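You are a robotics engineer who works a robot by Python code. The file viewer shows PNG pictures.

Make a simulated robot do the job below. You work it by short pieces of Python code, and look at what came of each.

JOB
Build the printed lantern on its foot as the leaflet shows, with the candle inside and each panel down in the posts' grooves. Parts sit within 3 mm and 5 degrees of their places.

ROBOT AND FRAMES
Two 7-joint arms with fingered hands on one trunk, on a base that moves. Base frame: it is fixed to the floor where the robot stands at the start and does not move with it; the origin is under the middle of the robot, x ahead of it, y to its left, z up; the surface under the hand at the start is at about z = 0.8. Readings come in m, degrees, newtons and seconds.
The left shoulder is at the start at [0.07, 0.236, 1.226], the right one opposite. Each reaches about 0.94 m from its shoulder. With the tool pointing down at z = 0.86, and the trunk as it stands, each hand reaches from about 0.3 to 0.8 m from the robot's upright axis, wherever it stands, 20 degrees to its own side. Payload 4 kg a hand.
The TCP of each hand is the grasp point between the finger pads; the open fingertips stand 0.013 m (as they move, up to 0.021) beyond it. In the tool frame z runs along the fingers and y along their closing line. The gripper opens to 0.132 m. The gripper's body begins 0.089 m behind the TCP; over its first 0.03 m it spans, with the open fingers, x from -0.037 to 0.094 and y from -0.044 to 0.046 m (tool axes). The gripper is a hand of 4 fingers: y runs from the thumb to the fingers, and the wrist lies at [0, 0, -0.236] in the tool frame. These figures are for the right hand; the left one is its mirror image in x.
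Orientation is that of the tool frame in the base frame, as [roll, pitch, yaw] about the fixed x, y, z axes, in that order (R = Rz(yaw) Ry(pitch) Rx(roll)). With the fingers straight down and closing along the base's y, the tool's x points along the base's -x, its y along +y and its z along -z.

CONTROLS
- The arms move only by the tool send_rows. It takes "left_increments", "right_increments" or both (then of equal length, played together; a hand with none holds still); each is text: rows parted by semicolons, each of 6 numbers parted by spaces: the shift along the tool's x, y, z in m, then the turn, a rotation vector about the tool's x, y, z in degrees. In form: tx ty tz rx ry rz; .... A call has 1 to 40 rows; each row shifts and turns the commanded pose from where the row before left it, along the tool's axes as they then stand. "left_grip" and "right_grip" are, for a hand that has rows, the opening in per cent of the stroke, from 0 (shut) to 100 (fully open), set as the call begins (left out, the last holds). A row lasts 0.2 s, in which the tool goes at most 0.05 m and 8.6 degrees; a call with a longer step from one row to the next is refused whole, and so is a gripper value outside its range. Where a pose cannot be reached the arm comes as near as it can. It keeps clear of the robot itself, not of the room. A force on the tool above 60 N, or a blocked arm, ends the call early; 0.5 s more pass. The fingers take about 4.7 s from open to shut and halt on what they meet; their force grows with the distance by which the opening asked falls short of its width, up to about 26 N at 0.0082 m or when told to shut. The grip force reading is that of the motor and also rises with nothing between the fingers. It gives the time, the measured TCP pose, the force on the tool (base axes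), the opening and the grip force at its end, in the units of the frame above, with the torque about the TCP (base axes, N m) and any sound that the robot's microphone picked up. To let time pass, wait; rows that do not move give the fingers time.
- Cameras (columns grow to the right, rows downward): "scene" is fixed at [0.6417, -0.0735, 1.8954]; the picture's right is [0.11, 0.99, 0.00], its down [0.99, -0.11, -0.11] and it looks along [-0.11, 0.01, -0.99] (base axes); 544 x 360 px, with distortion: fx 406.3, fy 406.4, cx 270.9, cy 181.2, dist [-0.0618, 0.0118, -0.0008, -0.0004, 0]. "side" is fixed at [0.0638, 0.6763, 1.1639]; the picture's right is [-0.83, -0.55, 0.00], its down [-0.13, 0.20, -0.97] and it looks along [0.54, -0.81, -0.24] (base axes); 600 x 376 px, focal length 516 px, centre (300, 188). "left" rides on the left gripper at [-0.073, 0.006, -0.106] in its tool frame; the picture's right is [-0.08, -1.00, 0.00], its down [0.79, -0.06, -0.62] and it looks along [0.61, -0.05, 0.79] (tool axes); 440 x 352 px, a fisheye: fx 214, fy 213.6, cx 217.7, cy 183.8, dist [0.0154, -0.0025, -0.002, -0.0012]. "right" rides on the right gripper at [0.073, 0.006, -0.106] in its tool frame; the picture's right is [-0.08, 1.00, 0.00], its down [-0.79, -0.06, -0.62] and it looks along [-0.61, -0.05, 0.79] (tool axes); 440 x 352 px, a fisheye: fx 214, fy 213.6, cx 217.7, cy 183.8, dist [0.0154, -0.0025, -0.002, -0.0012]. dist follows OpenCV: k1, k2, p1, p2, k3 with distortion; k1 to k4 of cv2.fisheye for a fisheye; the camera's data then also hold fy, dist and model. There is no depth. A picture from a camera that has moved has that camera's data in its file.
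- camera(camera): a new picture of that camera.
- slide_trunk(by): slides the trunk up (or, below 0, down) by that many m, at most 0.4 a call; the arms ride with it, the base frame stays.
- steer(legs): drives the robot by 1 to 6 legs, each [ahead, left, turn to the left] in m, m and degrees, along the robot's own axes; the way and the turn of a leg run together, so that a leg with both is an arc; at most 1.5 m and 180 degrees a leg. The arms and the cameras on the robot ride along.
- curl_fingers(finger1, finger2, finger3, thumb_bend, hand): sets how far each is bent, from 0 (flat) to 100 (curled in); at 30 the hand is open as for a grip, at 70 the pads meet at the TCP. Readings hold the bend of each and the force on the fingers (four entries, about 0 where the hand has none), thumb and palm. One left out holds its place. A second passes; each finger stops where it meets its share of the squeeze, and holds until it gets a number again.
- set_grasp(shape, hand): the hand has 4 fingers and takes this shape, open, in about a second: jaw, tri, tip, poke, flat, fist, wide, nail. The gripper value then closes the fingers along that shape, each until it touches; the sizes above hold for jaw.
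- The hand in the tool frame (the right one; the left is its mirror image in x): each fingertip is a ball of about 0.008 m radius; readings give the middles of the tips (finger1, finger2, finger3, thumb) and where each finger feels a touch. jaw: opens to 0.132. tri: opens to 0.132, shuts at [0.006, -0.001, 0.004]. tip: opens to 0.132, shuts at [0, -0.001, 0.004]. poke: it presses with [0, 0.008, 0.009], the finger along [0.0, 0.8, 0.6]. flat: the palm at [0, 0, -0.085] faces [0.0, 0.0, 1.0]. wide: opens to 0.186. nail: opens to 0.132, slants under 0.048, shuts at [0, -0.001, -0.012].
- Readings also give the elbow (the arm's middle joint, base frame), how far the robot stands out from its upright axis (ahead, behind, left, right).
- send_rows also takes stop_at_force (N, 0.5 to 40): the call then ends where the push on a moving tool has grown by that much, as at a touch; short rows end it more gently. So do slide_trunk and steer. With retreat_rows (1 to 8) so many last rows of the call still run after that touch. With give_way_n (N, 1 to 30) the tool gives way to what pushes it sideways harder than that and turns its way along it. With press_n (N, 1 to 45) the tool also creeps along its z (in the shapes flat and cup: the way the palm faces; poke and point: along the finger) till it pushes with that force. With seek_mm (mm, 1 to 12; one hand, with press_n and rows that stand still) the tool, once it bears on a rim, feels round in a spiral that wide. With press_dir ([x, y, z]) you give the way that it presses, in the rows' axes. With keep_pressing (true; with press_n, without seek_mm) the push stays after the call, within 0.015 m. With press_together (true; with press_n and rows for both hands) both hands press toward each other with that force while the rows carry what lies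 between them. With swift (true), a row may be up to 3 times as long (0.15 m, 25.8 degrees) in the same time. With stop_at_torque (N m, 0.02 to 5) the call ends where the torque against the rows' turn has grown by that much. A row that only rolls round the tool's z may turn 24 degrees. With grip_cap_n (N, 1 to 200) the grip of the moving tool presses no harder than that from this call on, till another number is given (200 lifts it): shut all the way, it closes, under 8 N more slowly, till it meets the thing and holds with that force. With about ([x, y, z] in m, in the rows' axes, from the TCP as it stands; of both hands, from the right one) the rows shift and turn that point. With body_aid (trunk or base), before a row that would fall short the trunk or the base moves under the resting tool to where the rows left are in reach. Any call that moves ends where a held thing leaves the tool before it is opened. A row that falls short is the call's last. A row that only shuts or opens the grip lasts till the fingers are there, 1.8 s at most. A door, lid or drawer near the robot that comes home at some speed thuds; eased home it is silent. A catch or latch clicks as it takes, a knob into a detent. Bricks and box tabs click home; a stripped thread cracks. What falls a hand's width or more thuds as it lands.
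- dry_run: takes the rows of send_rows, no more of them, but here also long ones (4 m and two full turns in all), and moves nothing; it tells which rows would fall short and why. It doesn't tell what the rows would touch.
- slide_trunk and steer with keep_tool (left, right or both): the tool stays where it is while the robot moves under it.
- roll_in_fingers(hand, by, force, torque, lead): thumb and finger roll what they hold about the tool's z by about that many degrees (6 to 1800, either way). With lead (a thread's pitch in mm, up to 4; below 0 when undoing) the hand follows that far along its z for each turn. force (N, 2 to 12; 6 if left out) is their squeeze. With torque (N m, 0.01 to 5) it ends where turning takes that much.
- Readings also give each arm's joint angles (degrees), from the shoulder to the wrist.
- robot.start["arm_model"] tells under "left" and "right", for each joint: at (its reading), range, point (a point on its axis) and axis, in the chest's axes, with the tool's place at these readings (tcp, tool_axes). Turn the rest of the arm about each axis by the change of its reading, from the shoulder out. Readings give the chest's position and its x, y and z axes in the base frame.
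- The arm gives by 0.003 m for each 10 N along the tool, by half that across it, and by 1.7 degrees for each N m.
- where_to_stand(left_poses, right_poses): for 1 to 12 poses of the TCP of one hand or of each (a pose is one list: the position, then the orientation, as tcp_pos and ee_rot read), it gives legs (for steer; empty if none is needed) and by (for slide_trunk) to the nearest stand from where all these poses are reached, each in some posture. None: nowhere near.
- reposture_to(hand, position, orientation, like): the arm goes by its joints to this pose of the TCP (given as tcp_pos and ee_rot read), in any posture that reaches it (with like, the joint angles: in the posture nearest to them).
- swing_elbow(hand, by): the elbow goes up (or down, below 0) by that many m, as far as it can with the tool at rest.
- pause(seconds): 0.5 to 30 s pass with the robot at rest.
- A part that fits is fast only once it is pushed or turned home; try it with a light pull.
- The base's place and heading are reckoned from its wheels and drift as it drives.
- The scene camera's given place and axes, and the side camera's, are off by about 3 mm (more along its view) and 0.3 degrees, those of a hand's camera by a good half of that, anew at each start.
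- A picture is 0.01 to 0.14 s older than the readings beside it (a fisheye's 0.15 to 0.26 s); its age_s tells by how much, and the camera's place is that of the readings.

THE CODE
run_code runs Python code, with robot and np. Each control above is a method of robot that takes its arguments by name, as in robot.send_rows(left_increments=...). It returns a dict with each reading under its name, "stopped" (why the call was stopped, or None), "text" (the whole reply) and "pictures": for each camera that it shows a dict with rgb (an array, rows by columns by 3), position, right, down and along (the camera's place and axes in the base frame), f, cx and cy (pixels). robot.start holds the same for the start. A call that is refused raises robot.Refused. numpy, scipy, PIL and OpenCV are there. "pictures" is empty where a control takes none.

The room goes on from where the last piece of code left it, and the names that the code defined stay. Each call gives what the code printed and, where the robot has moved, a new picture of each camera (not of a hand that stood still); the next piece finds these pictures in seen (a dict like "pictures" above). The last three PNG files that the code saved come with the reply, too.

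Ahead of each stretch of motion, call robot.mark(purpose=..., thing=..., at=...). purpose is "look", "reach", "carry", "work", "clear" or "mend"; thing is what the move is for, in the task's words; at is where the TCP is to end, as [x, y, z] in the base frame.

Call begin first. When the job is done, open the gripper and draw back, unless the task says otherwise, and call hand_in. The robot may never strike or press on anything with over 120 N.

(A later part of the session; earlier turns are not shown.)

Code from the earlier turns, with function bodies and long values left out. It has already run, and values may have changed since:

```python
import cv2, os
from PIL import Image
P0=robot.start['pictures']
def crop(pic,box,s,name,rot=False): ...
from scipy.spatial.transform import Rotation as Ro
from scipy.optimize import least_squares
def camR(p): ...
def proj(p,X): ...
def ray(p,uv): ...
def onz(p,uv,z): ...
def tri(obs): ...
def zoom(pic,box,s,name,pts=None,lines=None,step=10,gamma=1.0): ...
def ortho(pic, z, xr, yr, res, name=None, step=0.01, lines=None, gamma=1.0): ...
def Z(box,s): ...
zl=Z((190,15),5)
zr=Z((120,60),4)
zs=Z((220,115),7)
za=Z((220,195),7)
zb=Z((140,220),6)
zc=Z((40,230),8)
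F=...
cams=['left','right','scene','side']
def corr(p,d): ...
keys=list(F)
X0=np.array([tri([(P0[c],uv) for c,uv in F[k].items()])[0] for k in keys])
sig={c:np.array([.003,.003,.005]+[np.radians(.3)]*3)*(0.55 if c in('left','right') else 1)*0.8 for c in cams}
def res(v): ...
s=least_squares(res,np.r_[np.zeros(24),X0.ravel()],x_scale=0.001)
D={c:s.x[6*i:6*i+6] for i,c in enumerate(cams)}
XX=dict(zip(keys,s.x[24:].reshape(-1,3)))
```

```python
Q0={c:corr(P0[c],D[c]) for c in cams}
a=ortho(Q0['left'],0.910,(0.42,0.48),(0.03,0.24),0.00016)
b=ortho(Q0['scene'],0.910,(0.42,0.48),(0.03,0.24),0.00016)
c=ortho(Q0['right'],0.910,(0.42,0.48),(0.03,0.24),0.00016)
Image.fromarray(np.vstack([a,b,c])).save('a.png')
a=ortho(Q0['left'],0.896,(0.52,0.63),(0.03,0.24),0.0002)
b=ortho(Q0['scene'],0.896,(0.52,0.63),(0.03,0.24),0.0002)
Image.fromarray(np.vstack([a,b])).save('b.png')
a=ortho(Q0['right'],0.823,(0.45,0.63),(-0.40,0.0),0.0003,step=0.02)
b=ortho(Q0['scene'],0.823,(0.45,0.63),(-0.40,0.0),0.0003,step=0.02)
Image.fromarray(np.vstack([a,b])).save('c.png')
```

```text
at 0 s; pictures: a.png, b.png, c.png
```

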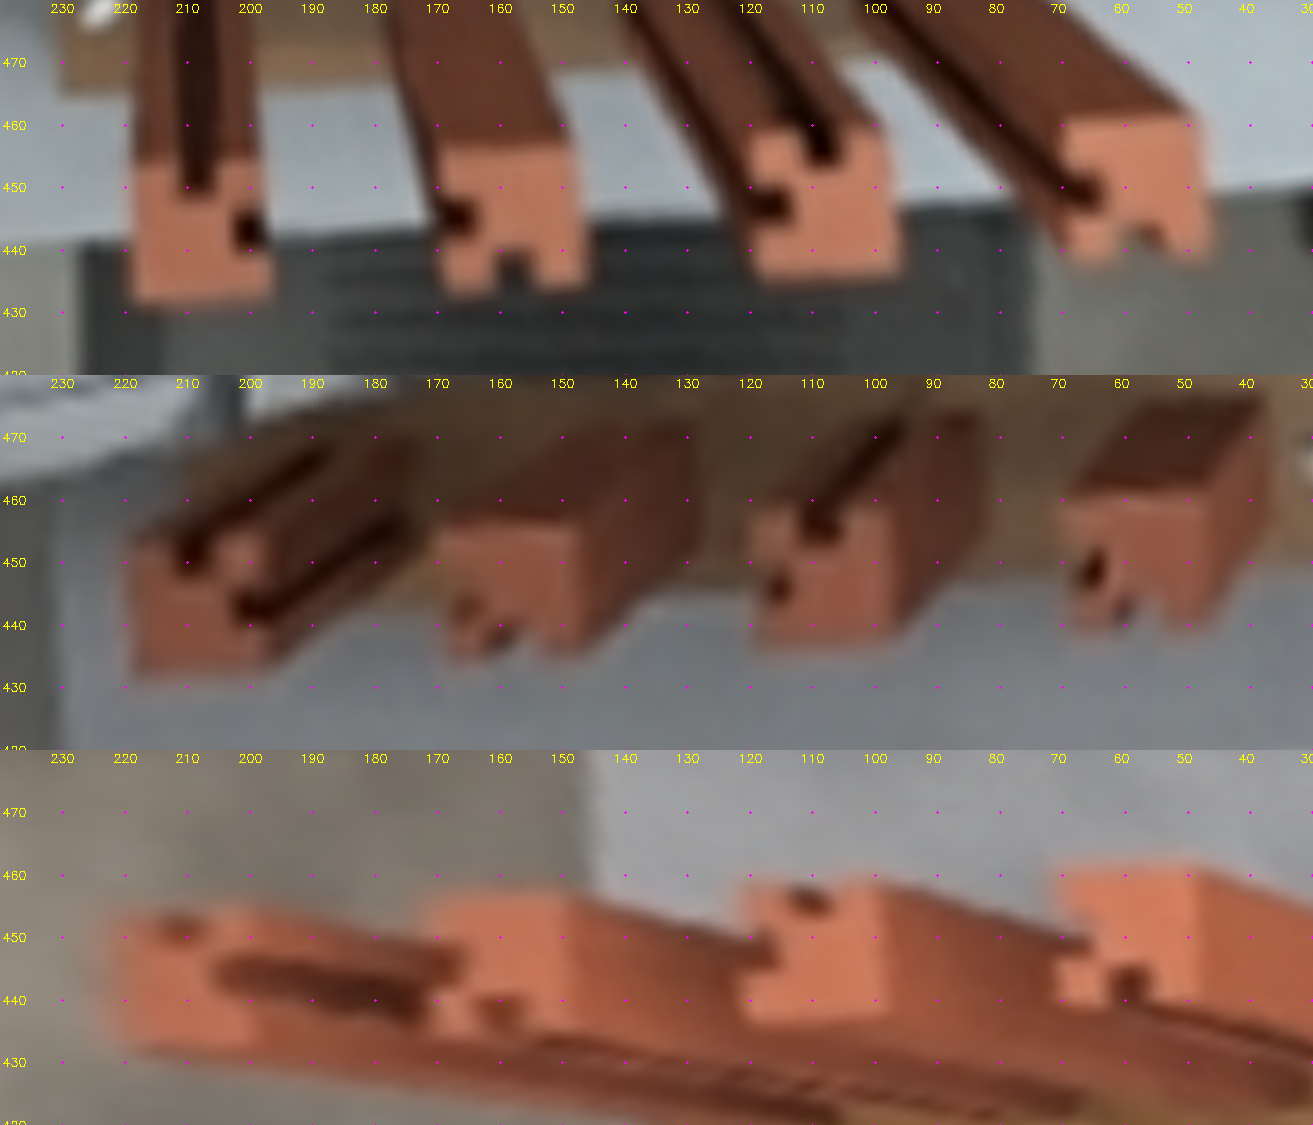

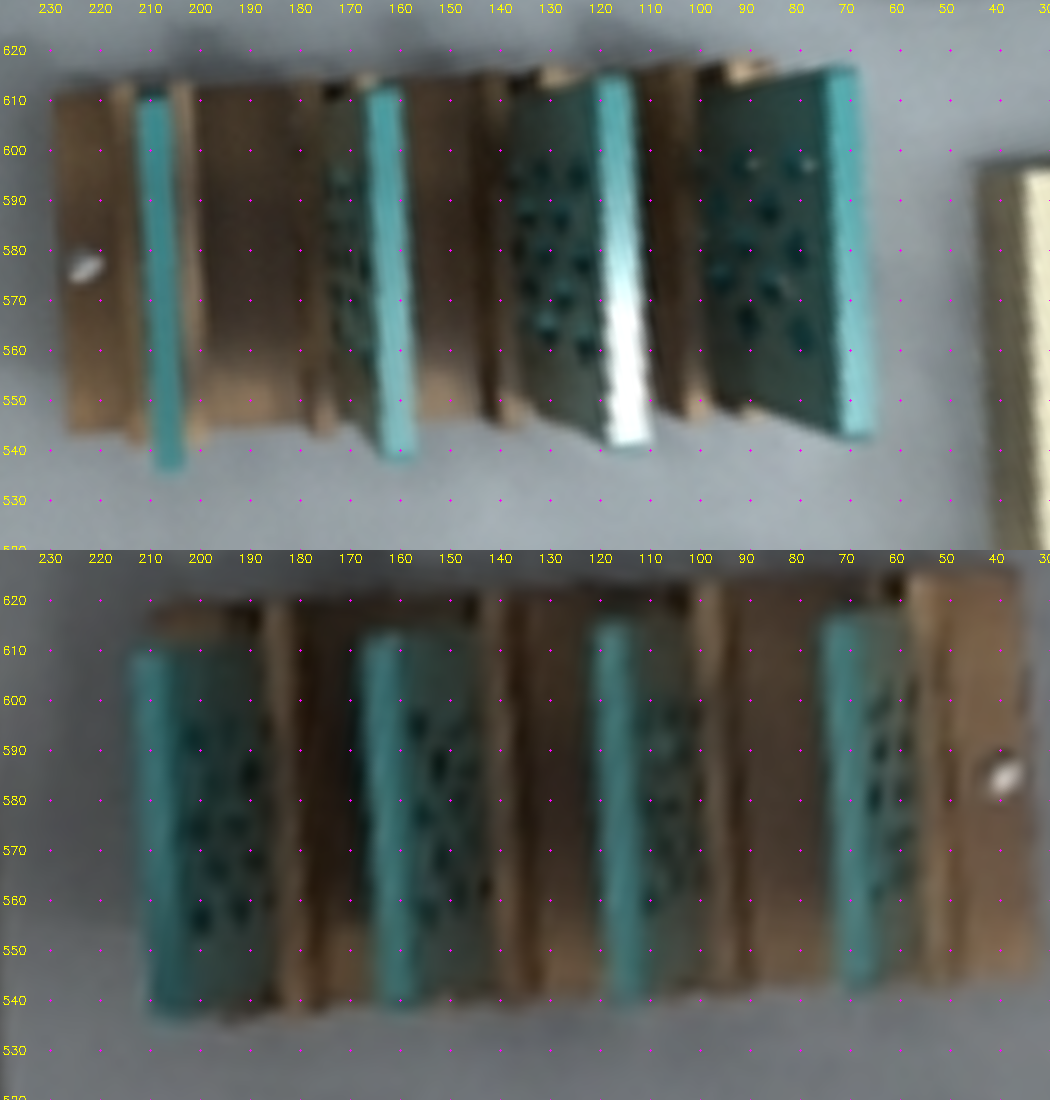

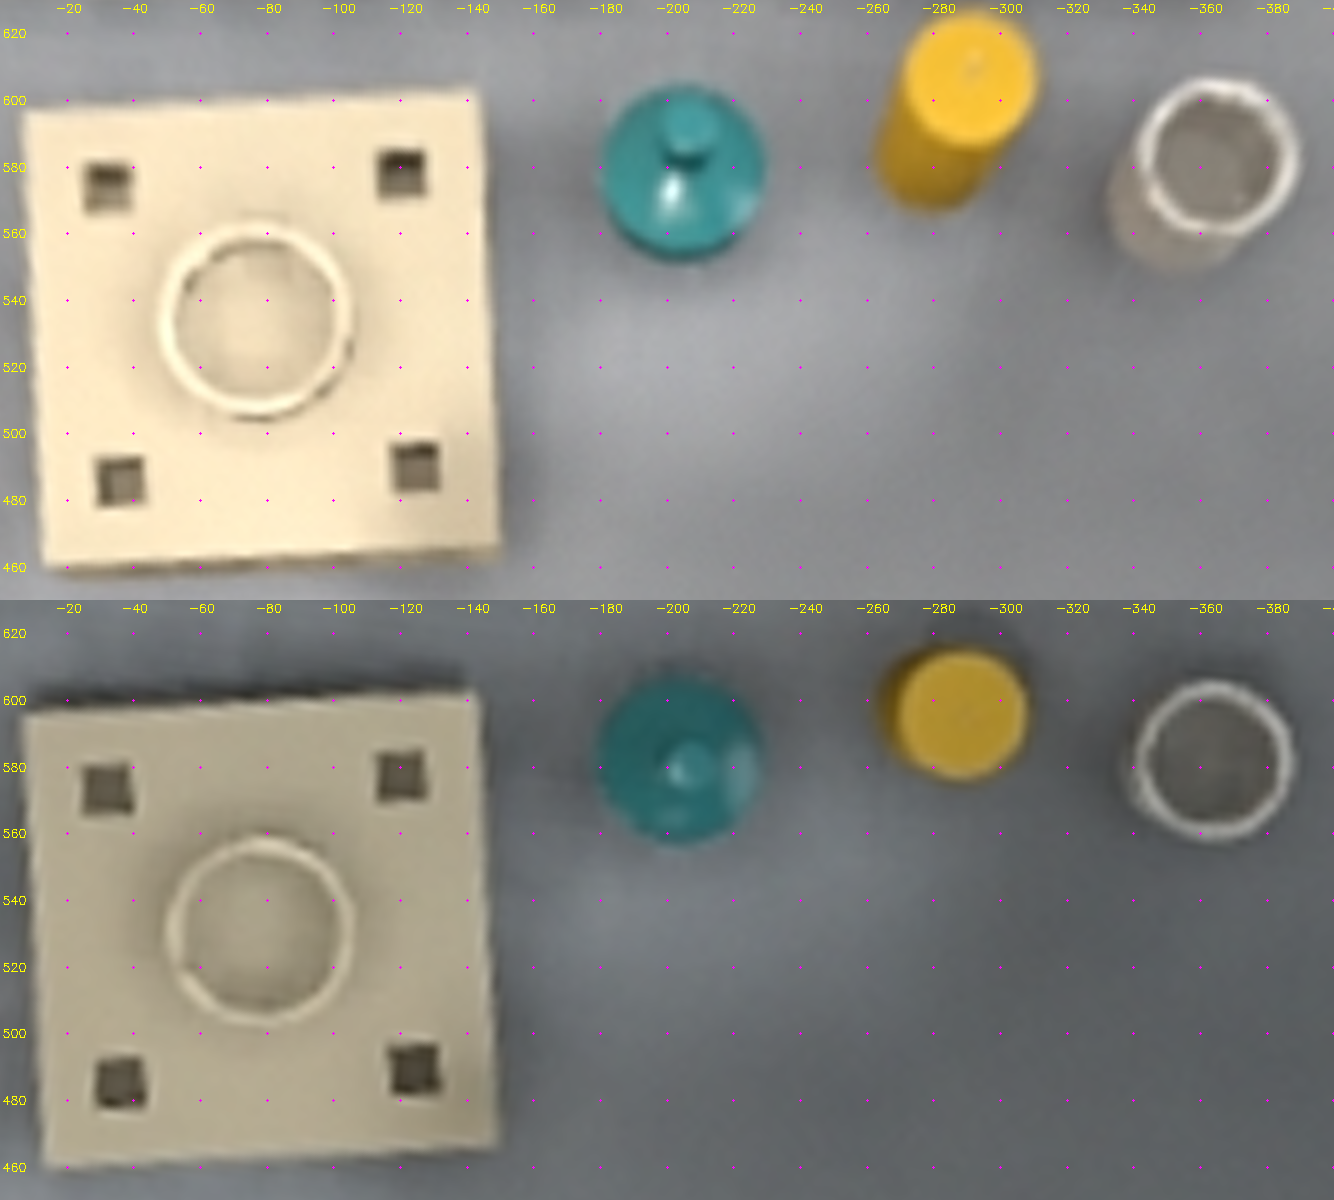

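```python
S=Q0['side']
def zat(p,uv,xy):
    d=ray(p,uv); o=p['position']; t=np.dot(np.array(xy)-o[:2],d[:2])/np.dot(d[:2],d[:2]); return o+t*d
print('table at foot',zat(S,za(785,649),XX['f-+'][:2]),zat(S,za(1021,466),XX['f--'][:2]))
print('post bottom p3',zat(S,zb(710,755),[0.4315,0.2185]),zat(S,zb(702,332),[0.4315,0.2185]))
zoom(Q0['scene'],(325,230,410,315),10,'a.png')
zoom(Q0['side'],(120,0,270,150),7,'b.png',gamma=0.7)
zoom(Q0['side'],(340,0,460,130),7,'c.png',gamma=0.7)
# leaflet
print(tri([(Q0['scene'],(330.5,297)),(S,(169,135))]))
print(onz(Q0['scene'],np.array([[309,222],[154,242]]),0.802))
print('wall',onz(Q0['scene'],np.array([[72,100],[95,310],[450,250]]),0.0))
```

```text
table at foot [ 0.4593 -0.0132  0.7995] [ 0.4657 -0.1495  0.7994]
post bottom p3 [0.4317 0.2187 0.8152] [0.4319 0.2188 0.9107]
(array([0.7992, 0.0256, 1.0316]), array([-4.3551, -3.1648, -4.6331, -0.7192]))
[[ 0.6465  0.0287  0.802 ]
 [ 0.6551 -0.3917  0.802 ]]
wall [[-0.062  -0.9746  0.    ]
 [ 0.9472 -0.9254  0.    ]
 [ 0.8528  0.7468  0.    ]]
at 0 s; pictures: a.png, b.png, c.png
```

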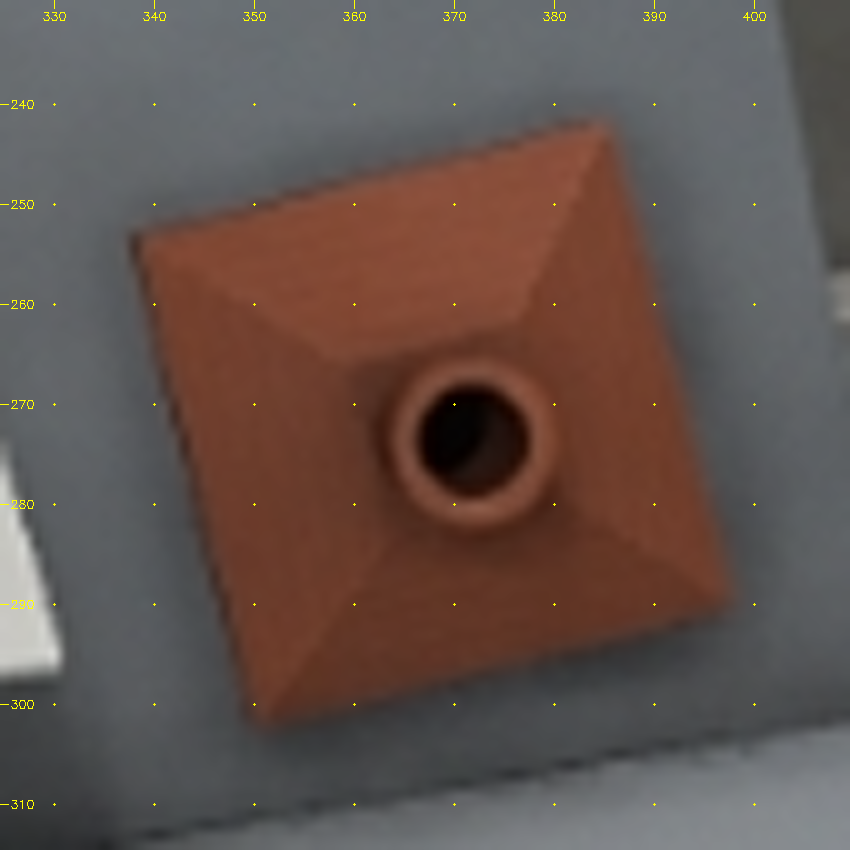

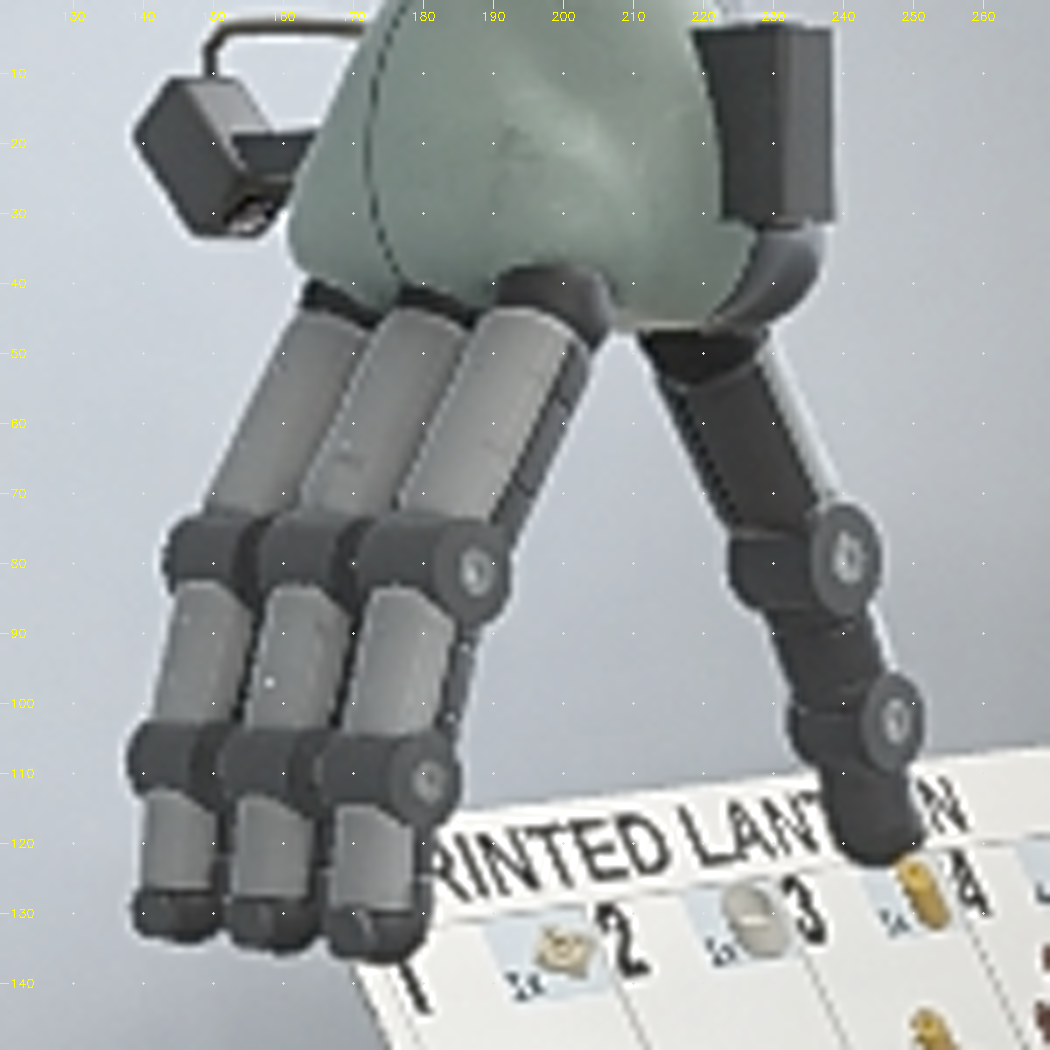

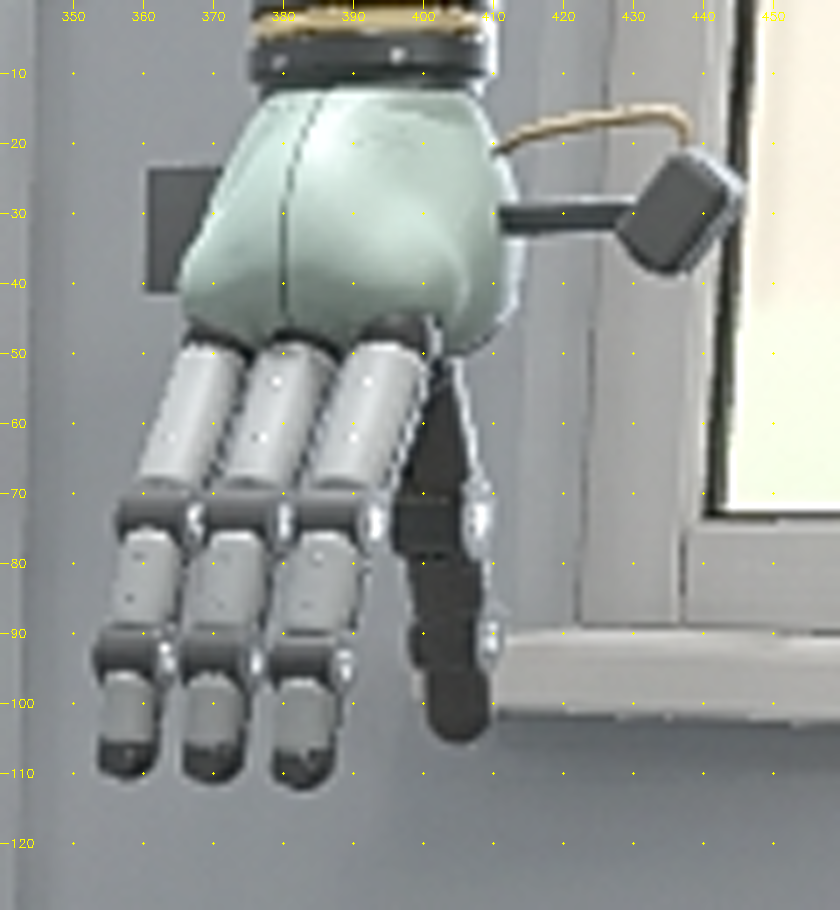

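```python
zz=Z((120,0),7)
def onplane(p,uv,n,c):
    d=ray(p,uv); o=p['position']; n=np.array(n,float); return o+d*(c-o@n)/(d@n)
tcp=np.array(robot.start['left_tcp_pos'])
for nm,q,x in [('base',(555,300),-0.023),('pip',(476,570),-0.034),('dip',(428,778),-0.033),('tip',(378,915),-0.023),('tb',(700,335),0),('tpip',(847,555),-0.012),('tdip',(895,720),-0.011),('ttip',(877,820),0)]:
    print(nm,onplane(S,zz(*q),[1,0,0],tcp[0]+x)-tcp)
zq=Z((325,230),10)
for nm,a,b in [('r-+',(610,120),(553,536)),('r++',(735,603),(88,416)),('chim',(472,440),(545,172))]:
    print(nm,tri([(Q0['scene'],zq(*a)),(S,zc(*b))]))
print(onz(Q0['scene'],np.array([zq(135,235),zq(253,728)]),0.815))
print(tri([(Q0['scene'],(330.5,297)),(S,(163,118))]))
help(robot.send_rows); help(robot.dry_run)
```

```text
base [-0.023   0.0284  0.0889]
pip [-0.034   0.0594  0.0468]
dip [-0.033   0.0708  0.0152]
tip [-0.023   0.0735 -0.0068]
tb [ 0.     -0.0314  0.085 ]
tpip [-0.012  -0.0566  0.0459]
tdip [-0.011  -0.0709  0.0146]
ttip [ 0.     -0.0781 -0.0058]
r-+ (array([0.7208, 0.226 , 0.807 ]), array([-0.1802, -0.1181, -0.1209, -0.0236]))
r++ (array([0.8513, 0.2429, 0.8056]), array([-0.2442, -0.1342, -0.1639, -0.0455]))
chim (array([0.7948, 0.1689, 0.8484]), array([0.0068, 0.0043, 0.0051, 0.0011]))
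[[0.7362 0.0944 0.815 ]
 [0.8671 0.1098 0.815 ]]
(array([0.7996, 0.0285, 1.0621]), array([-0.88  , -0.6281, -0.9531, -0.1559]))
Help on function call in module __main__:

call(**given)

Help on function call in module __main__:

call(**given)
at 0 s; pictures: none, as the robot has not moved
```

```python
from scipy.interpolate import CubicSpline
last=robot.start
def Rdown(psi): return Ro.from_euler('z',psi,degrees=True)*Ro.from_matrix(np.diag([-1.,1,-1]))
def meas(h,r=None):
    r=r or last
    return np.array(r[h+'_tcp_pos'],float),Ro.from_euler('xyz',r[h+'_ee_rot'],degrees=True)
cmd={h:meas(h) for h in('left','right')}
def rounded(W,rad):
    W=[np.array(w,float) for w in W]; out=[W[0]]
    for i in range(1,len(W)-1):
        a,b,c=W[i-1],W[i],W[i+1]; r=rad[i-1] if hasattr(rad,'__len__') else rad
        la,lc=np.linalg.norm(a-b),np.linalg.norm(c-b)
        ra=min(r,la*(1 if i==1 else .5)); rc=min(r,lc*(1 if i==len(W)-2 else .5))
        p=b+(a-b)/la*ra; q=b+(c-b)/lc*rc
        for t in np.linspace(0,1,20): out.append((1-t)**2*p+2*t*(1-t)*b+t*t*q)
    out.append(W[-1]); return np.array(out)
def prof(n,a=0.3):
    t=np.linspace(0,1,1001); v=np.minimum(1,np.minimum(t,1-t)/a); v=0.12+np.sin(v*np.pi/2)
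    s=np.cumsum(v); s=(s-s[0])/(s[-1]-s[0]); return np.interp(np.arange(1,n+1)/n,t,s)
def plan(h,W,R1=None,v=0.14,rad=0.05,n=None,rwin=(0,1),start=None,w=32):
    p0,R0=start or cmd[h]
    if R1 is None: R1=R0
    C=rounded([p0]+list(W),rad); L=np.r_[0,np.cumsum(np.linalg.norm(np.diff(C,axis=0),axis=1))]+np.arange(len(C))*1e-10
    rv=(R1*R0.inv()).as_rotvec(); ang=np.degrees(np.linalg.norm(rv))
    u=np.linspace(0,1,400); Pp=np.stack([np.interp(u*L[-1],L,C[:,i]) for i in range(3)],1)
    x=np.clip((u-rwin[0])/(rwin[1]-rwin[0]),0,1); fr=x if rwin==(0,1) else 0.5*x+0.5*x*x*(3-2*x)
    T=np.r_[0,np.cumsum(((np.diff(u)*L[-1]/v)**4+(np.diff(fr)*ang/w)**4)**.25+1e-12)]
    N=max(n or 0,int(np.ceil(T[-1]/0.2)),2)
    uu=np.interp(prof(N)*T[-1],T,u)
    return [(np.array([np.interp(a,u,Pp[:,i]) for i in range(3)]),Ro.from_rotvec(rv*np.interp(a,u,fr))*R0) for a in uu]
def torows(h,poses,start=None):
    p,R=start or cmd[h]; rows=[]
    for q,Rq in poses:
        rows.append(np.r_[R.inv().apply(q-p),np.degrees((R.inv()*Rq).as_rotvec())]); p,R=q,Rq
    return '; '.join(' '.join('%.6f'%a for a in r) for r in rows)
LOG=[]
def show(h,r=None):
    r=r or last; p,R=meas(h,r)
    e=(R*Rdown(0).inv()).as_euler('zxy',degrees=True)
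    print('t',r['t'],'stop',r['stopped'],'| pos',p,'cmd',cmd[h][0],'psi,tx,ty',np.round(e,2))
    print('  F',r[h+'_ft_force'],'T',r[h+'_wrist_torque'],'w',r[h+'_width'],'gf',r[h+'_grasp_force'],'ff',r[h+'_finger forces'])
    print('  tips',np.array(r[h+'_fingertips']).tolist(),'bend',r[h+'_bend'])
    print('  j',r[h+'_joint angles'],'elbow',r[h+'_elbow'],'chest',r['chest position'])
    for l in r['text'].split('\n'):
        k=l.split(':')[0]
        if k not in robot.start: print('  >>',l)
def send(h,poses,grip=None,quiet=False,**kw):
    global last
    a={h+'_increments':torows(h,poses)}
    if grip is not None: a[h+'_grip']=float(grip/0.132*100)
    r=robot.send_rows(**a,**kw); last=r; LOG.append(r)
    cmd[h]=poses[-1]
    if r['stopped'] or any(k in kw for k in('press_n','give_way_n','seek_mm')): cmd[h]=(meas(h)[0],poses[-1][1])
    if not quiet: show(h)
    return r
def hold(h,n=1,**kw): return send(h,[cmd[h]]*n,**kw)
def dry(h,poses): print(robot.dry_run(**{h+'_increments':torows(h,poses)})['text'])
CUP=np.array([0.5816,-0.3633]); CAN=np.array([0.5967,-0.2861]); CAP=np.array([0.5804,-0.2043]); FC=np.array([0.5313,-0.0780])
ps=plan('right',[np.r_[CUP,0.97],np.r_[CUP,0.885]],Rdown(40),rad=0.1,rwin=(0,0.85),n=14)
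dry('right',ps+[(np.r_[CUP,0.829],Rdown(40)),(np.r_[FC,0.86],Rdown(40))])
dry('left',[(np.array([0.45,0.058,0.91]),Rdown(3)),(np.array([0.577,-0.12,0.92]),Rdown(3)),(np.array([0.489,-0.124,1.02]),Rdown(93)),(np.array([0.795,0.169,0.85]),Rdown(97))])
```

```text
every row is in reach
right fingertips at the last pose, as now bent (base frame): [[0.465, -0.038, 0.854], [0.482, -0.023, 0.854], [0.5, -0.008, 0.854], [0.578, -0.137, 0.855]]
left hand would fall short: row 3, 4 (row 3: the arm would meet the other arm; short by 0.089 m and 60.0 degrees; no clear posture reaches the last pose from here; it does with the base 0.1 m ahead and 0.0 to the left; it does with the tool turned by [4.0, -30.0, 0.0] degrees about the base axes; with body_aid the robot looks for a place from which the rows are in reach)
left fingertips at the last pose, as now bent (base frame): [[0.717, 0.183, 0.847], [0.72, 0.161, 0.847], [0.722, 0.138, 0.847], [0.868, 0.179, 0.848]]
at 0 s; pictures: scene, side
```

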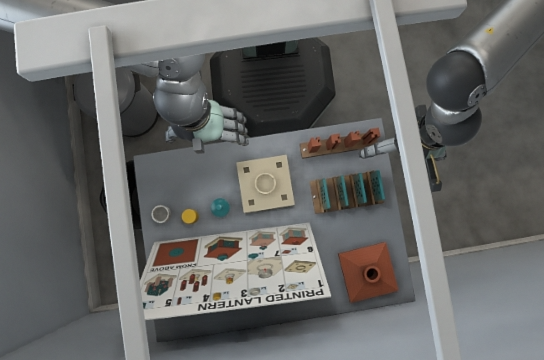

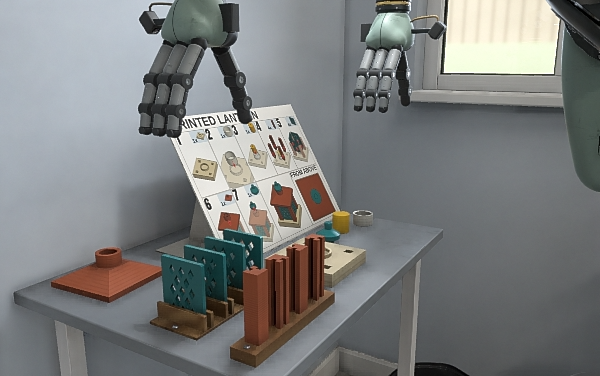

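```python
robot.mark(purpose='reach',thing='candle cup',at=[CUP[0],CUP[1],0.829])
r=send('right',ps,grip=0.064)
P1=r['pictures']; print(P1.keys())
def pic(c): return robot.camera(camera=c)['pictures'][c]
pr1=pic('right'); print({k:v for k,v in pr1.items() if k!='rgb'})
zoom(pr1,(100,30,400,260),4,'a.png',step=20)
zoom(pic('side'),(300,110,420,250),7,'b.png',gamma=.7)
```

```text
t 4.0 stop None | pos [ 0.58   -0.3654  0.885 ] cmd [ 0.5816 -0.3633  0.885 ] psi,tx,ty [39.9   0.05 -0.22]
  F [0.6, 1.1, -0.4] T [0.05, 0.0, 0.01] w 0.0639 gf 0.0 ff [0.0, 0.0, 0.1, 0.1, 0.0, 0.0]
  tips [[0.0231, 0.0399, 0.0048], [0.0008, 0.0401, 0.0054], [-0.0233, 0.0404, 0.0054], [-0.0004, -0.0423, 0.0043]] bend [51.0, 51.0, 51.0, 50.0]
  j [109.1, 45.5, -127.1, 85.3, -67.5, 14.8, -1.3] elbow [0.3231, -0.4701, 1.294] chest [0.0041, 0.0008, 1.2265]
  >> right joints allow a turn about the tool's z of: [180.0, -170.0]
dict_keys([])
{'position': array([ 0.5211, -0.4089,  0.9915]), 'right': array([-0.5804,  0.8143, -0.0015]), 'down': array([0.6393, 0.4568, 0.6186]), 'along': array([ 0.5044,  0.3581, -0.7857]), 'f': 214.0, 'cx': 217.7, 'cy': 183.8, 'fy': 213.6, 'dist': array([ 0.0154, -0.0025, -0.002 , -0.0012]), 'model': 'fisheye', 'age_s': 0.22}
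at 4 s; pictures: scene, right, side, a.png, b.png
```

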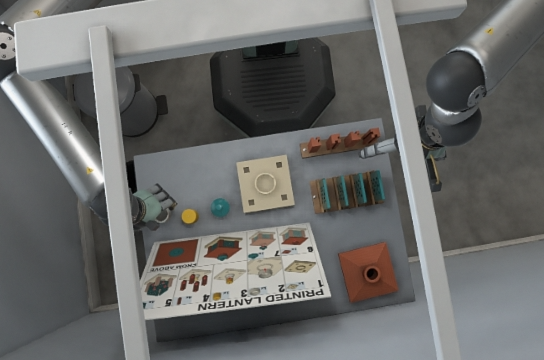

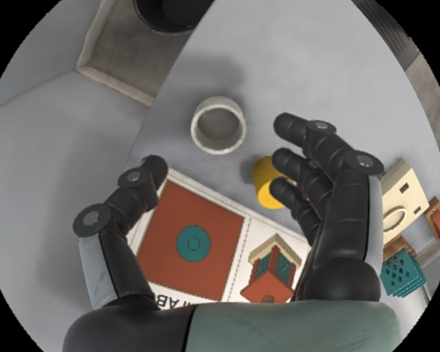

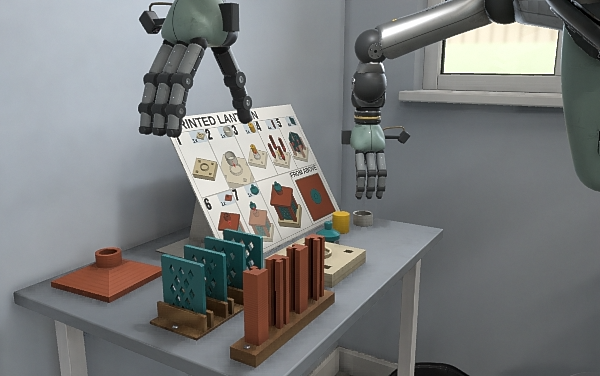

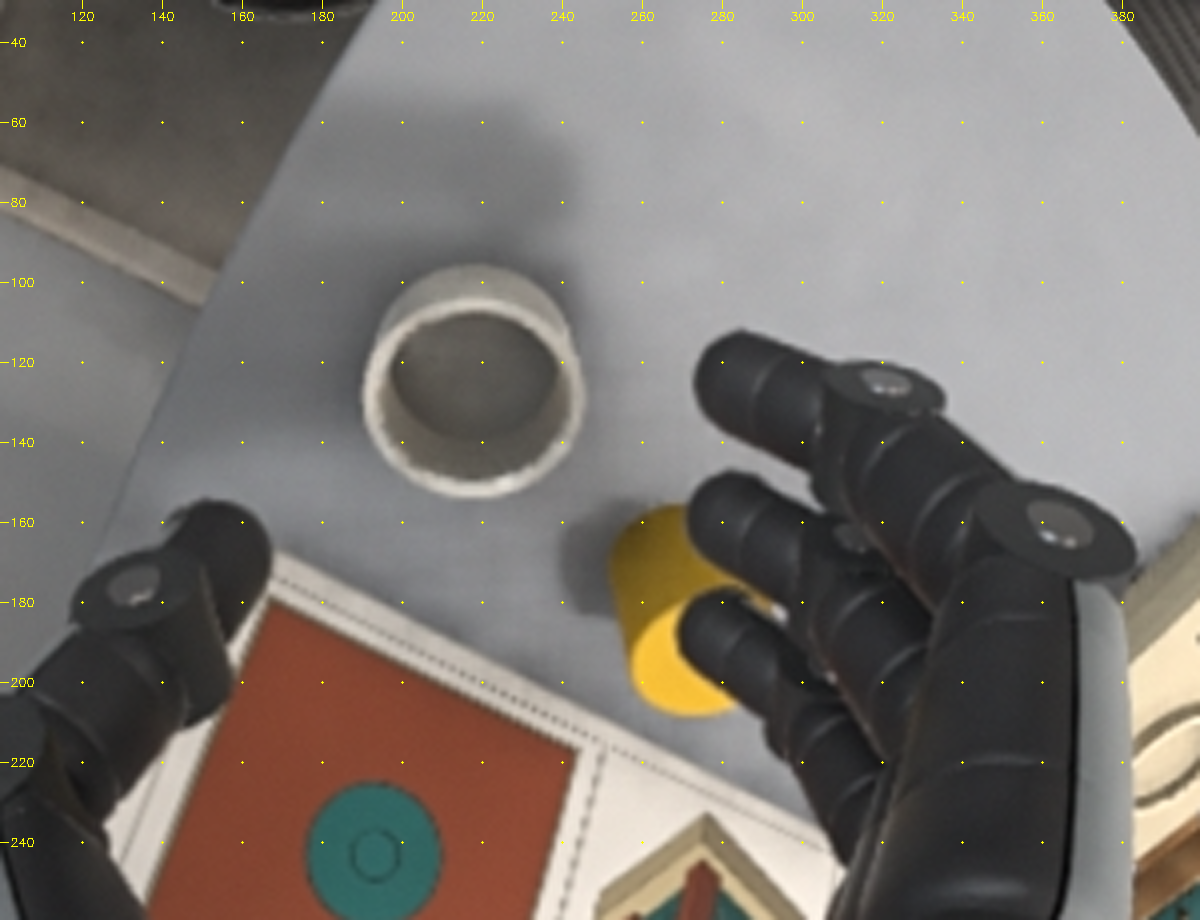

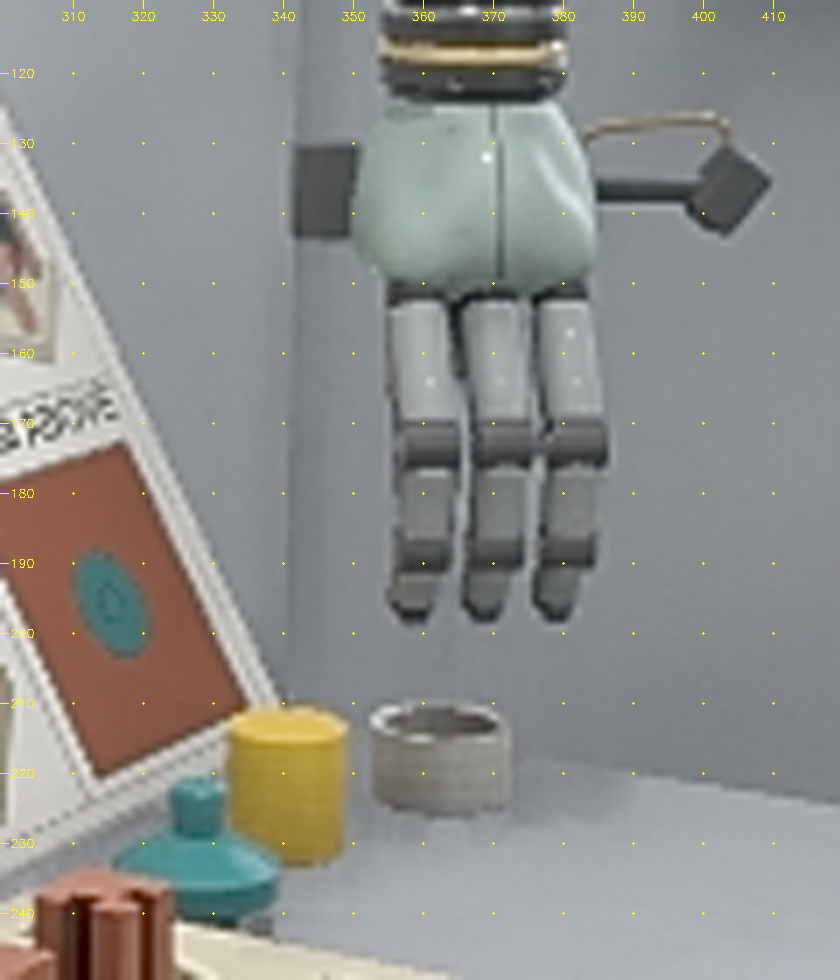

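```python
from scipy.ndimage import map_coordinates, gaussian_filter1d
def nomcam(h):
    sg=1 if h=='right' else -1
    pos=np.array([0.073*sg,0.0057,-0.106])
    az=np.radians(4.5); el=np.arcsin(0.617)
    along=np.array([-sg*np.sin(el)*np.cos(az),-np.sin(el)*np.sin(az),np.cos(el)])
    right=np.array([-np.sin(az),sg*np.cos(az),0]); down=np.cross(along,right)
    return pos,np.array([right,down,along])
def toolpose(h,p):
    pos,Rc=nomcam(h); Rt=camR(p).T@Rc
    return p['position']-Rt@pos,Ro.from_matrix(Rt)
def eul(R): return (R*Rdown(0).inv()).as_euler('zxy',degrees=True)
for h,p in(('left',P0['left']),('right',P0['right']),('right',pr1),('right',seen['right']),('left',pic('left'))):
    a,b=toolpose(h,p); print(h,a,eul(b))
def circ(c,r,z,a0=0,a1=360,n=48):
    a=np.radians(np.linspace(a0,a1,n)); 
    return np.stack([c[0]+r*np.cos(a),c[1]+r*np.sin(a),np.full(n,z)],1)
def seg(a,b,n=10,m=0.12): 
    a=np.array(a);b=np.array(b); return a+np.linspace(m,1-m,n)[:,None]*(b-a)
def findedges(p,curves,w=2.0,minstr=4):
    im=p['rgb'].astype(float); out=[]
    for C in curves:
        q=proj(p,C); t=np.gradient(q,axis=0); t/=np.linalg.norm(t,axis=1,keepdims=True)+1e-12; n=np.stack([-t[:,1],t[:,0]],1)
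        s=np.arange(-w-2,w+2.01,0.1); v=0
        for o in(-.7,0,.7):
            P=q[:,None]+s[None,:,None]*n[:,None]+o*t[:,None]
            v=v+np.stack([map_coordinates(im[...,k],[P[...,1],P[...,0]],order=1,mode='nearest') for k in range(3)],-1)/3
        g=np.linalg.norm(gaussian_filter1d(v,5,axis=1,order=1),axis=-1)*10
        g=g[:,20:-20]; s2=s[20:-20]; i=g.argmax(1)
        ok=(i>0)&(i<len(s2)-1)&(g.max(1)>minstr)
        out.append((q+s2[i][:,None]*n,n,ok))
    return out
def fit(model,x0,pics,ws=(3,1.5,1.2),prior=None,verbose=True):
    x=np.array(x0,float)
    for w in ws:
        E=[findedges(p,model(x,i),w) for i,p in enumerate(pics)]
        def f(x):
            r=[]
            for i,p in enumerate(pics):
                for C,(e,n,ok) in zip(model(x,i),E[i]): r.append((((proj(p,C)-e)*n).sum(1))[ok])
            if prior is not None: r.append((x-np.array(x0))/np.array(prior)*0.3)
            return np.concatenate(r)
        s=least_squares(f,x,loss='soft_l1',f_scale=0.25,x_scale='jac'); x=s.x
    if verbose: print('fit',x,'n',len(s.fun),'med',np.median(np.abs(s.fun)).round(3))
    return x
q1=corr(pr1,D['right'])
def cupm(x,i):
    c=x[:2]; return [circ(c,x[2],x[4],-50,130),circ(c,x[3],x[4]),circ(c,x[2],0.7995,170,270,20)]
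xc=fit(cupm,[*CUP,0.0235,0.020,0.823],[q1])
tp,tR=toolpose('right',pr1)
tips=tp+tR.apply(np.array([[0.023,0.04,0.005],[0,0.04,0.005],[-0.023,0.04,0.005],[0,-0.042,0.004]]))
def ball(p,c,r,n=40):
    d=c-p['position']; L=np.linalg.norm(d); d=d/L; u=np.cross(camR(p)[1],d); u/=np.linalg.norm(u); v=np.cross(d,u)
    a=np.linspace(0,2*np.pi,n); return c-d*r*r/L+r*np.sqrt(1-r*r/L/L)*(np.cos(a)[:,None]*u+np.sin(a)[:,None]*v)
zoom(q1,(120,85,310,205),6,'a.png',lines=cupm(xc,0)+[ball(q1,t,0.008) for t in tips])
zoom(pr1,(120,85,310,205),6,'b.png',lines=[ball(pr1,t,0.008) for t in tips]);
```

```text
left [0.5231 0.2041 1.0963] [0.0166 0.0103 0.066 ]
right [ 0.4479 -0.1851  1.0993] [0.0108 0.0211 0.0582]
right [ 0.581  -0.3664  0.8856] [39.9802 -0.0021 -0.144 ]
right [ 0.581  -0.3664  0.8856] [39.9802 -0.0021 -0.144 ]
left [0.5234 0.2036 1.0967] [0.0163 0.0365 0.1301]
fit [ 0.583  -0.3643  0.0235  0.0199  0.8227] n 116 med 0.108
at 4 s; pictures: a.png, b.png
```

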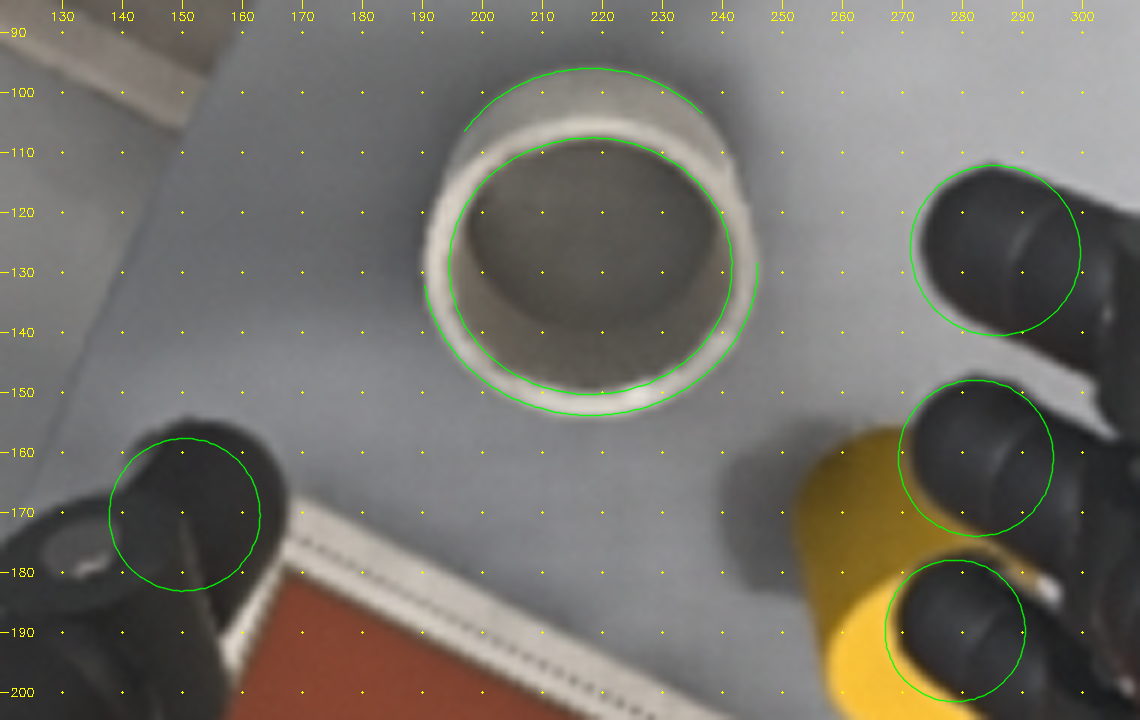

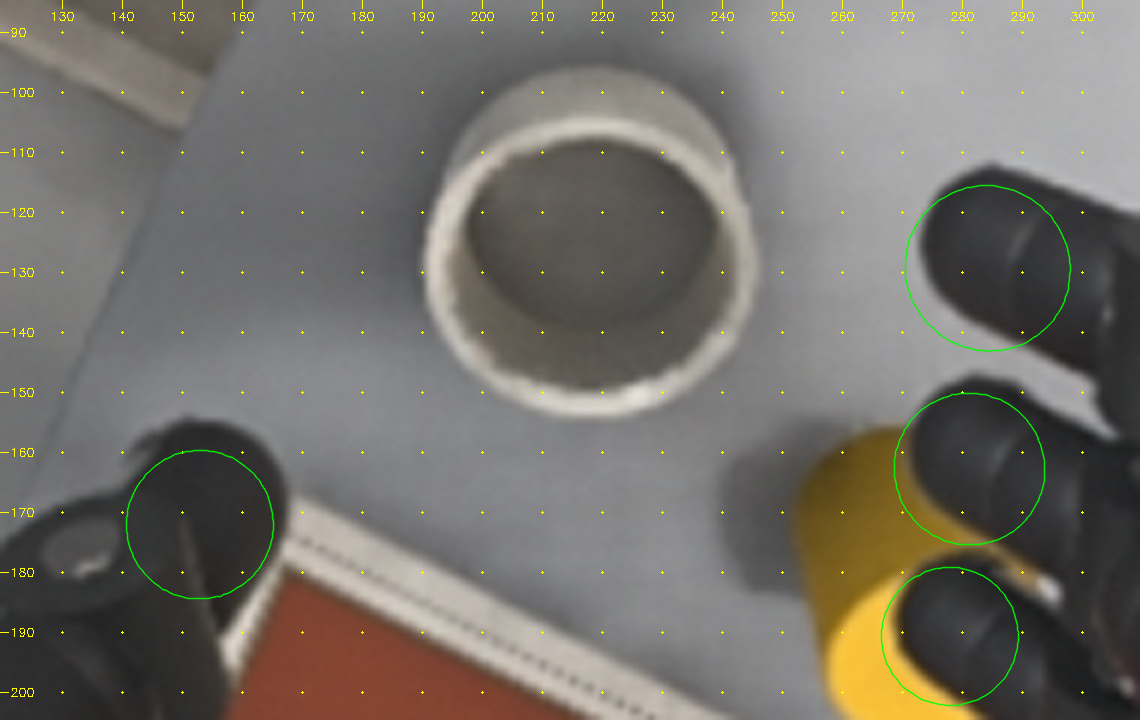

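```python
HP={'left':[P0['left']],'right':[P0['right'],pr1]}
def snap(h,sync=False):
    p=pic(h); HP[h].append(p); a,b=toolpose(h,p); print('snap',h,len(HP[h])-1,'tool',a,eul(b).round(2),'cmd',cmd[h][0])
    if sync: cmd[h]=(a,cmd[h][1])
    return p
cmd['right']=(tp,cmd['right'][1])
cmd['left']=toolpose('left',P0['left'])
robot.mark(purpose='reach',thing='candle cup',at=[0.583,-0.3645,0.8215])
send('right',plan('right',[[0.583,-0.3645,0.86],[0.583,-0.3645,0.8215]],v=0.06),quiet=True)
hold('right',1,grip=0.0,grip_cap_n=10)
p=snap('right')
zoom(p,(120,80,320,240),5,'a.png',step=20);
```

```text
t 8.2 stop None | pos [ 0.5837 -0.3618  0.8213] cmd [ 0.583  -0.3645  0.8215] psi,tx,ty [39.9   0.05 -0.22]
  F [0.0, 0.6, 0.1] T [0.0, 0.01, 0.0] w 0.0341 gf 7.3 ff [2.5, 1.8, 1.9, 0.0, 6.1, 0.0]
  tips [[0.0232, 0.0186, 0.0051], [0.0008, 0.0283, 0.0049], [-0.0239, 0.0149, 0.0047], [-0.0005, -0.0307, 0.0044]] bend [64.0, 58.0, 66.0, 57.0]
  j [99.3, 44.2, -123.9, 80.7, -63.6, 10.6, -2.9] elbow [0.3376, -0.4614, 1.25] chest [0.0043, 0.0008, 1.2261]
  >> left_mean force: [0.09, 0.07, -0.01]
  >> right_mean force: [-0.17, -0.03, 0.19]
  >> right_touch: [[0.0193, 0.0134, 0.0049], [-0.0002, 0.0226, 0.0056], [-0.0177, 0.0105, 0.0047], [0.0008, -0.0238, 0.0041]]
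  >> right joints allow a turn about the tool's z of: [180.0, -180.0]
snap right 2 tool [ 0.5847 -0.363   0.8228] [40.02  0.06 -0.17] cmd [ 0.583  -0.3645  0.8215]
at 8 s; pictures: scene, right, side, a.png
```

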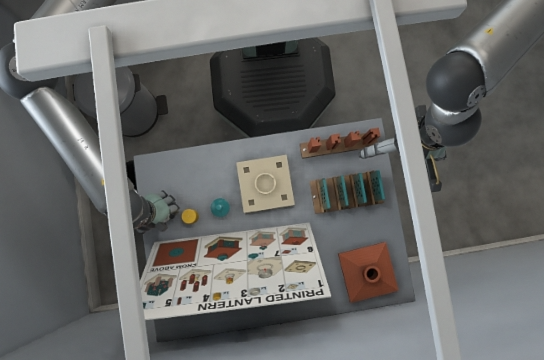

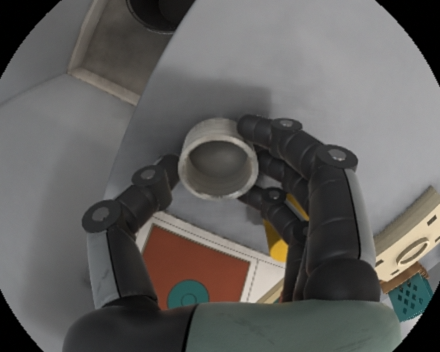

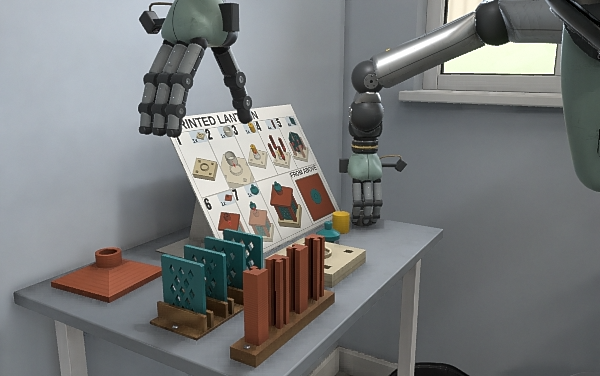

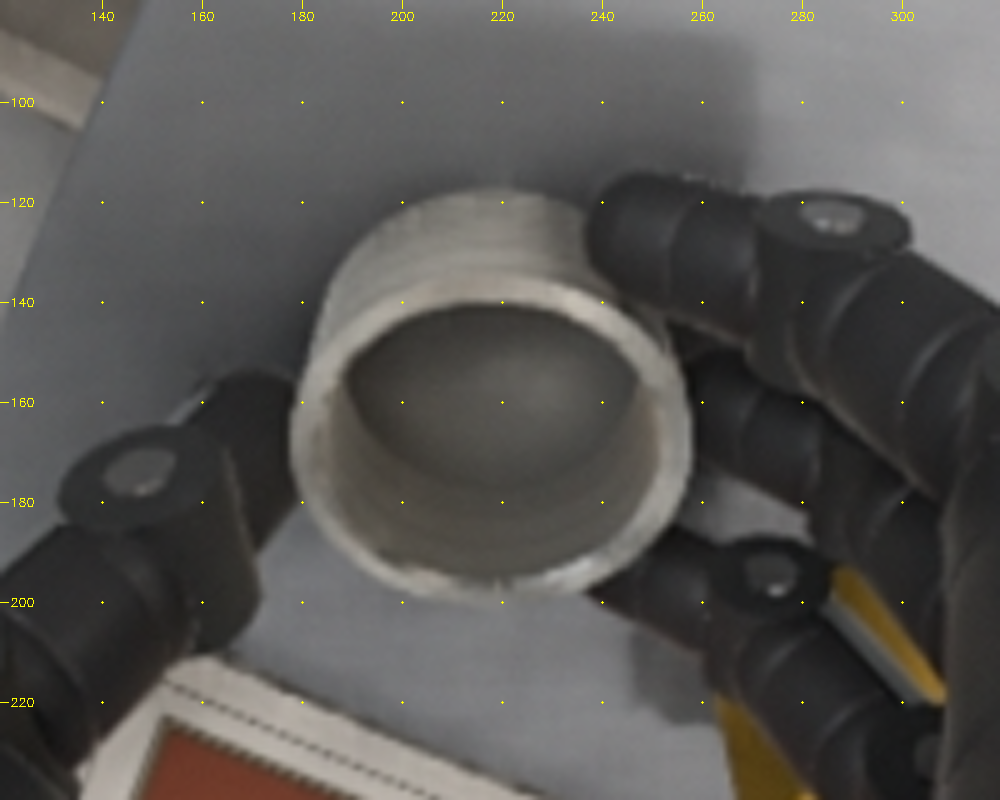

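```python
q=corr(p,D['right'])
def cupm2(x,i):
    c=x[:2]; return [circ(c,0.0235,x[2],-50,130),circ(c,0.0199,x[2]),circ(c,0.0235,x[2]-0.0232,195,280,20)]
xc=fit(cupm2,[0.583,-0.3643,0.8227],[q],ws=(4,2,1.2))
robot.mark(purpose='carry',thing='candle cup',at=[FC[0],FC[1],0.845])
p0=cmd['right'][0]
send('right',plan('right',[[p0[0],p0[1],0.915],[FC[0],FC[1],0.915],[FC[0],FC[1],0.866]],Rdown(20),v=0.13,rad=0.05,rwin=(0.15,0.9)))
p=snap('right')
zoom(p,(100,50,340,240),5,'a.png',step=20);
```

```text
fit [ 0.5844 -0.3628  0.8243] n 95 med 0.263
t 12.3 stop None | pos [ 0.5309 -0.076   0.8648] cmd [ 0.5313 -0.078   0.866 ] psi,tx,ty [20.    0.26 -0.12]
  F [-0.1, 0.3, -0.3] T [0.01, 0.02, 0.0] w 0.0337 gf 6.9 ff [2.6, 2.0, 2.0, 0.0, 6.5, 0.0]
  tips [[0.0225, 0.0175, 0.0045], [0.0008, 0.0283, 0.0049], [-0.0239, 0.0149, 0.0047], [0.0003, -0.0319, 0.0034]] bend [64.0, 58.0, 66.0, 57.0]
  j [102.0, 17.6, -115.8, 94.7, -66.8, 9.4, 56.5] elbow [0.4056, -0.3145, 1.2825] chest [0.0036, 0.0009, 1.225]
  >> right_touch: [[0.0189, 0.0139, 0.0055], [-0.0004, 0.0221, 0.0051], [-0.0181, 0.0111, 0.0058], [0.0002, -0.024, 0.0031]]
  >> right joints allow a turn about the tool's z of: [120.0, -240.0]
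snap right 3 tool [ 0.5315 -0.0757  0.8648] [20.13  0.08 -0.04] cmd [ 0.5313 -0.078   0.866 ]
at 12 s; pictures: scene, right, side, a.png
```

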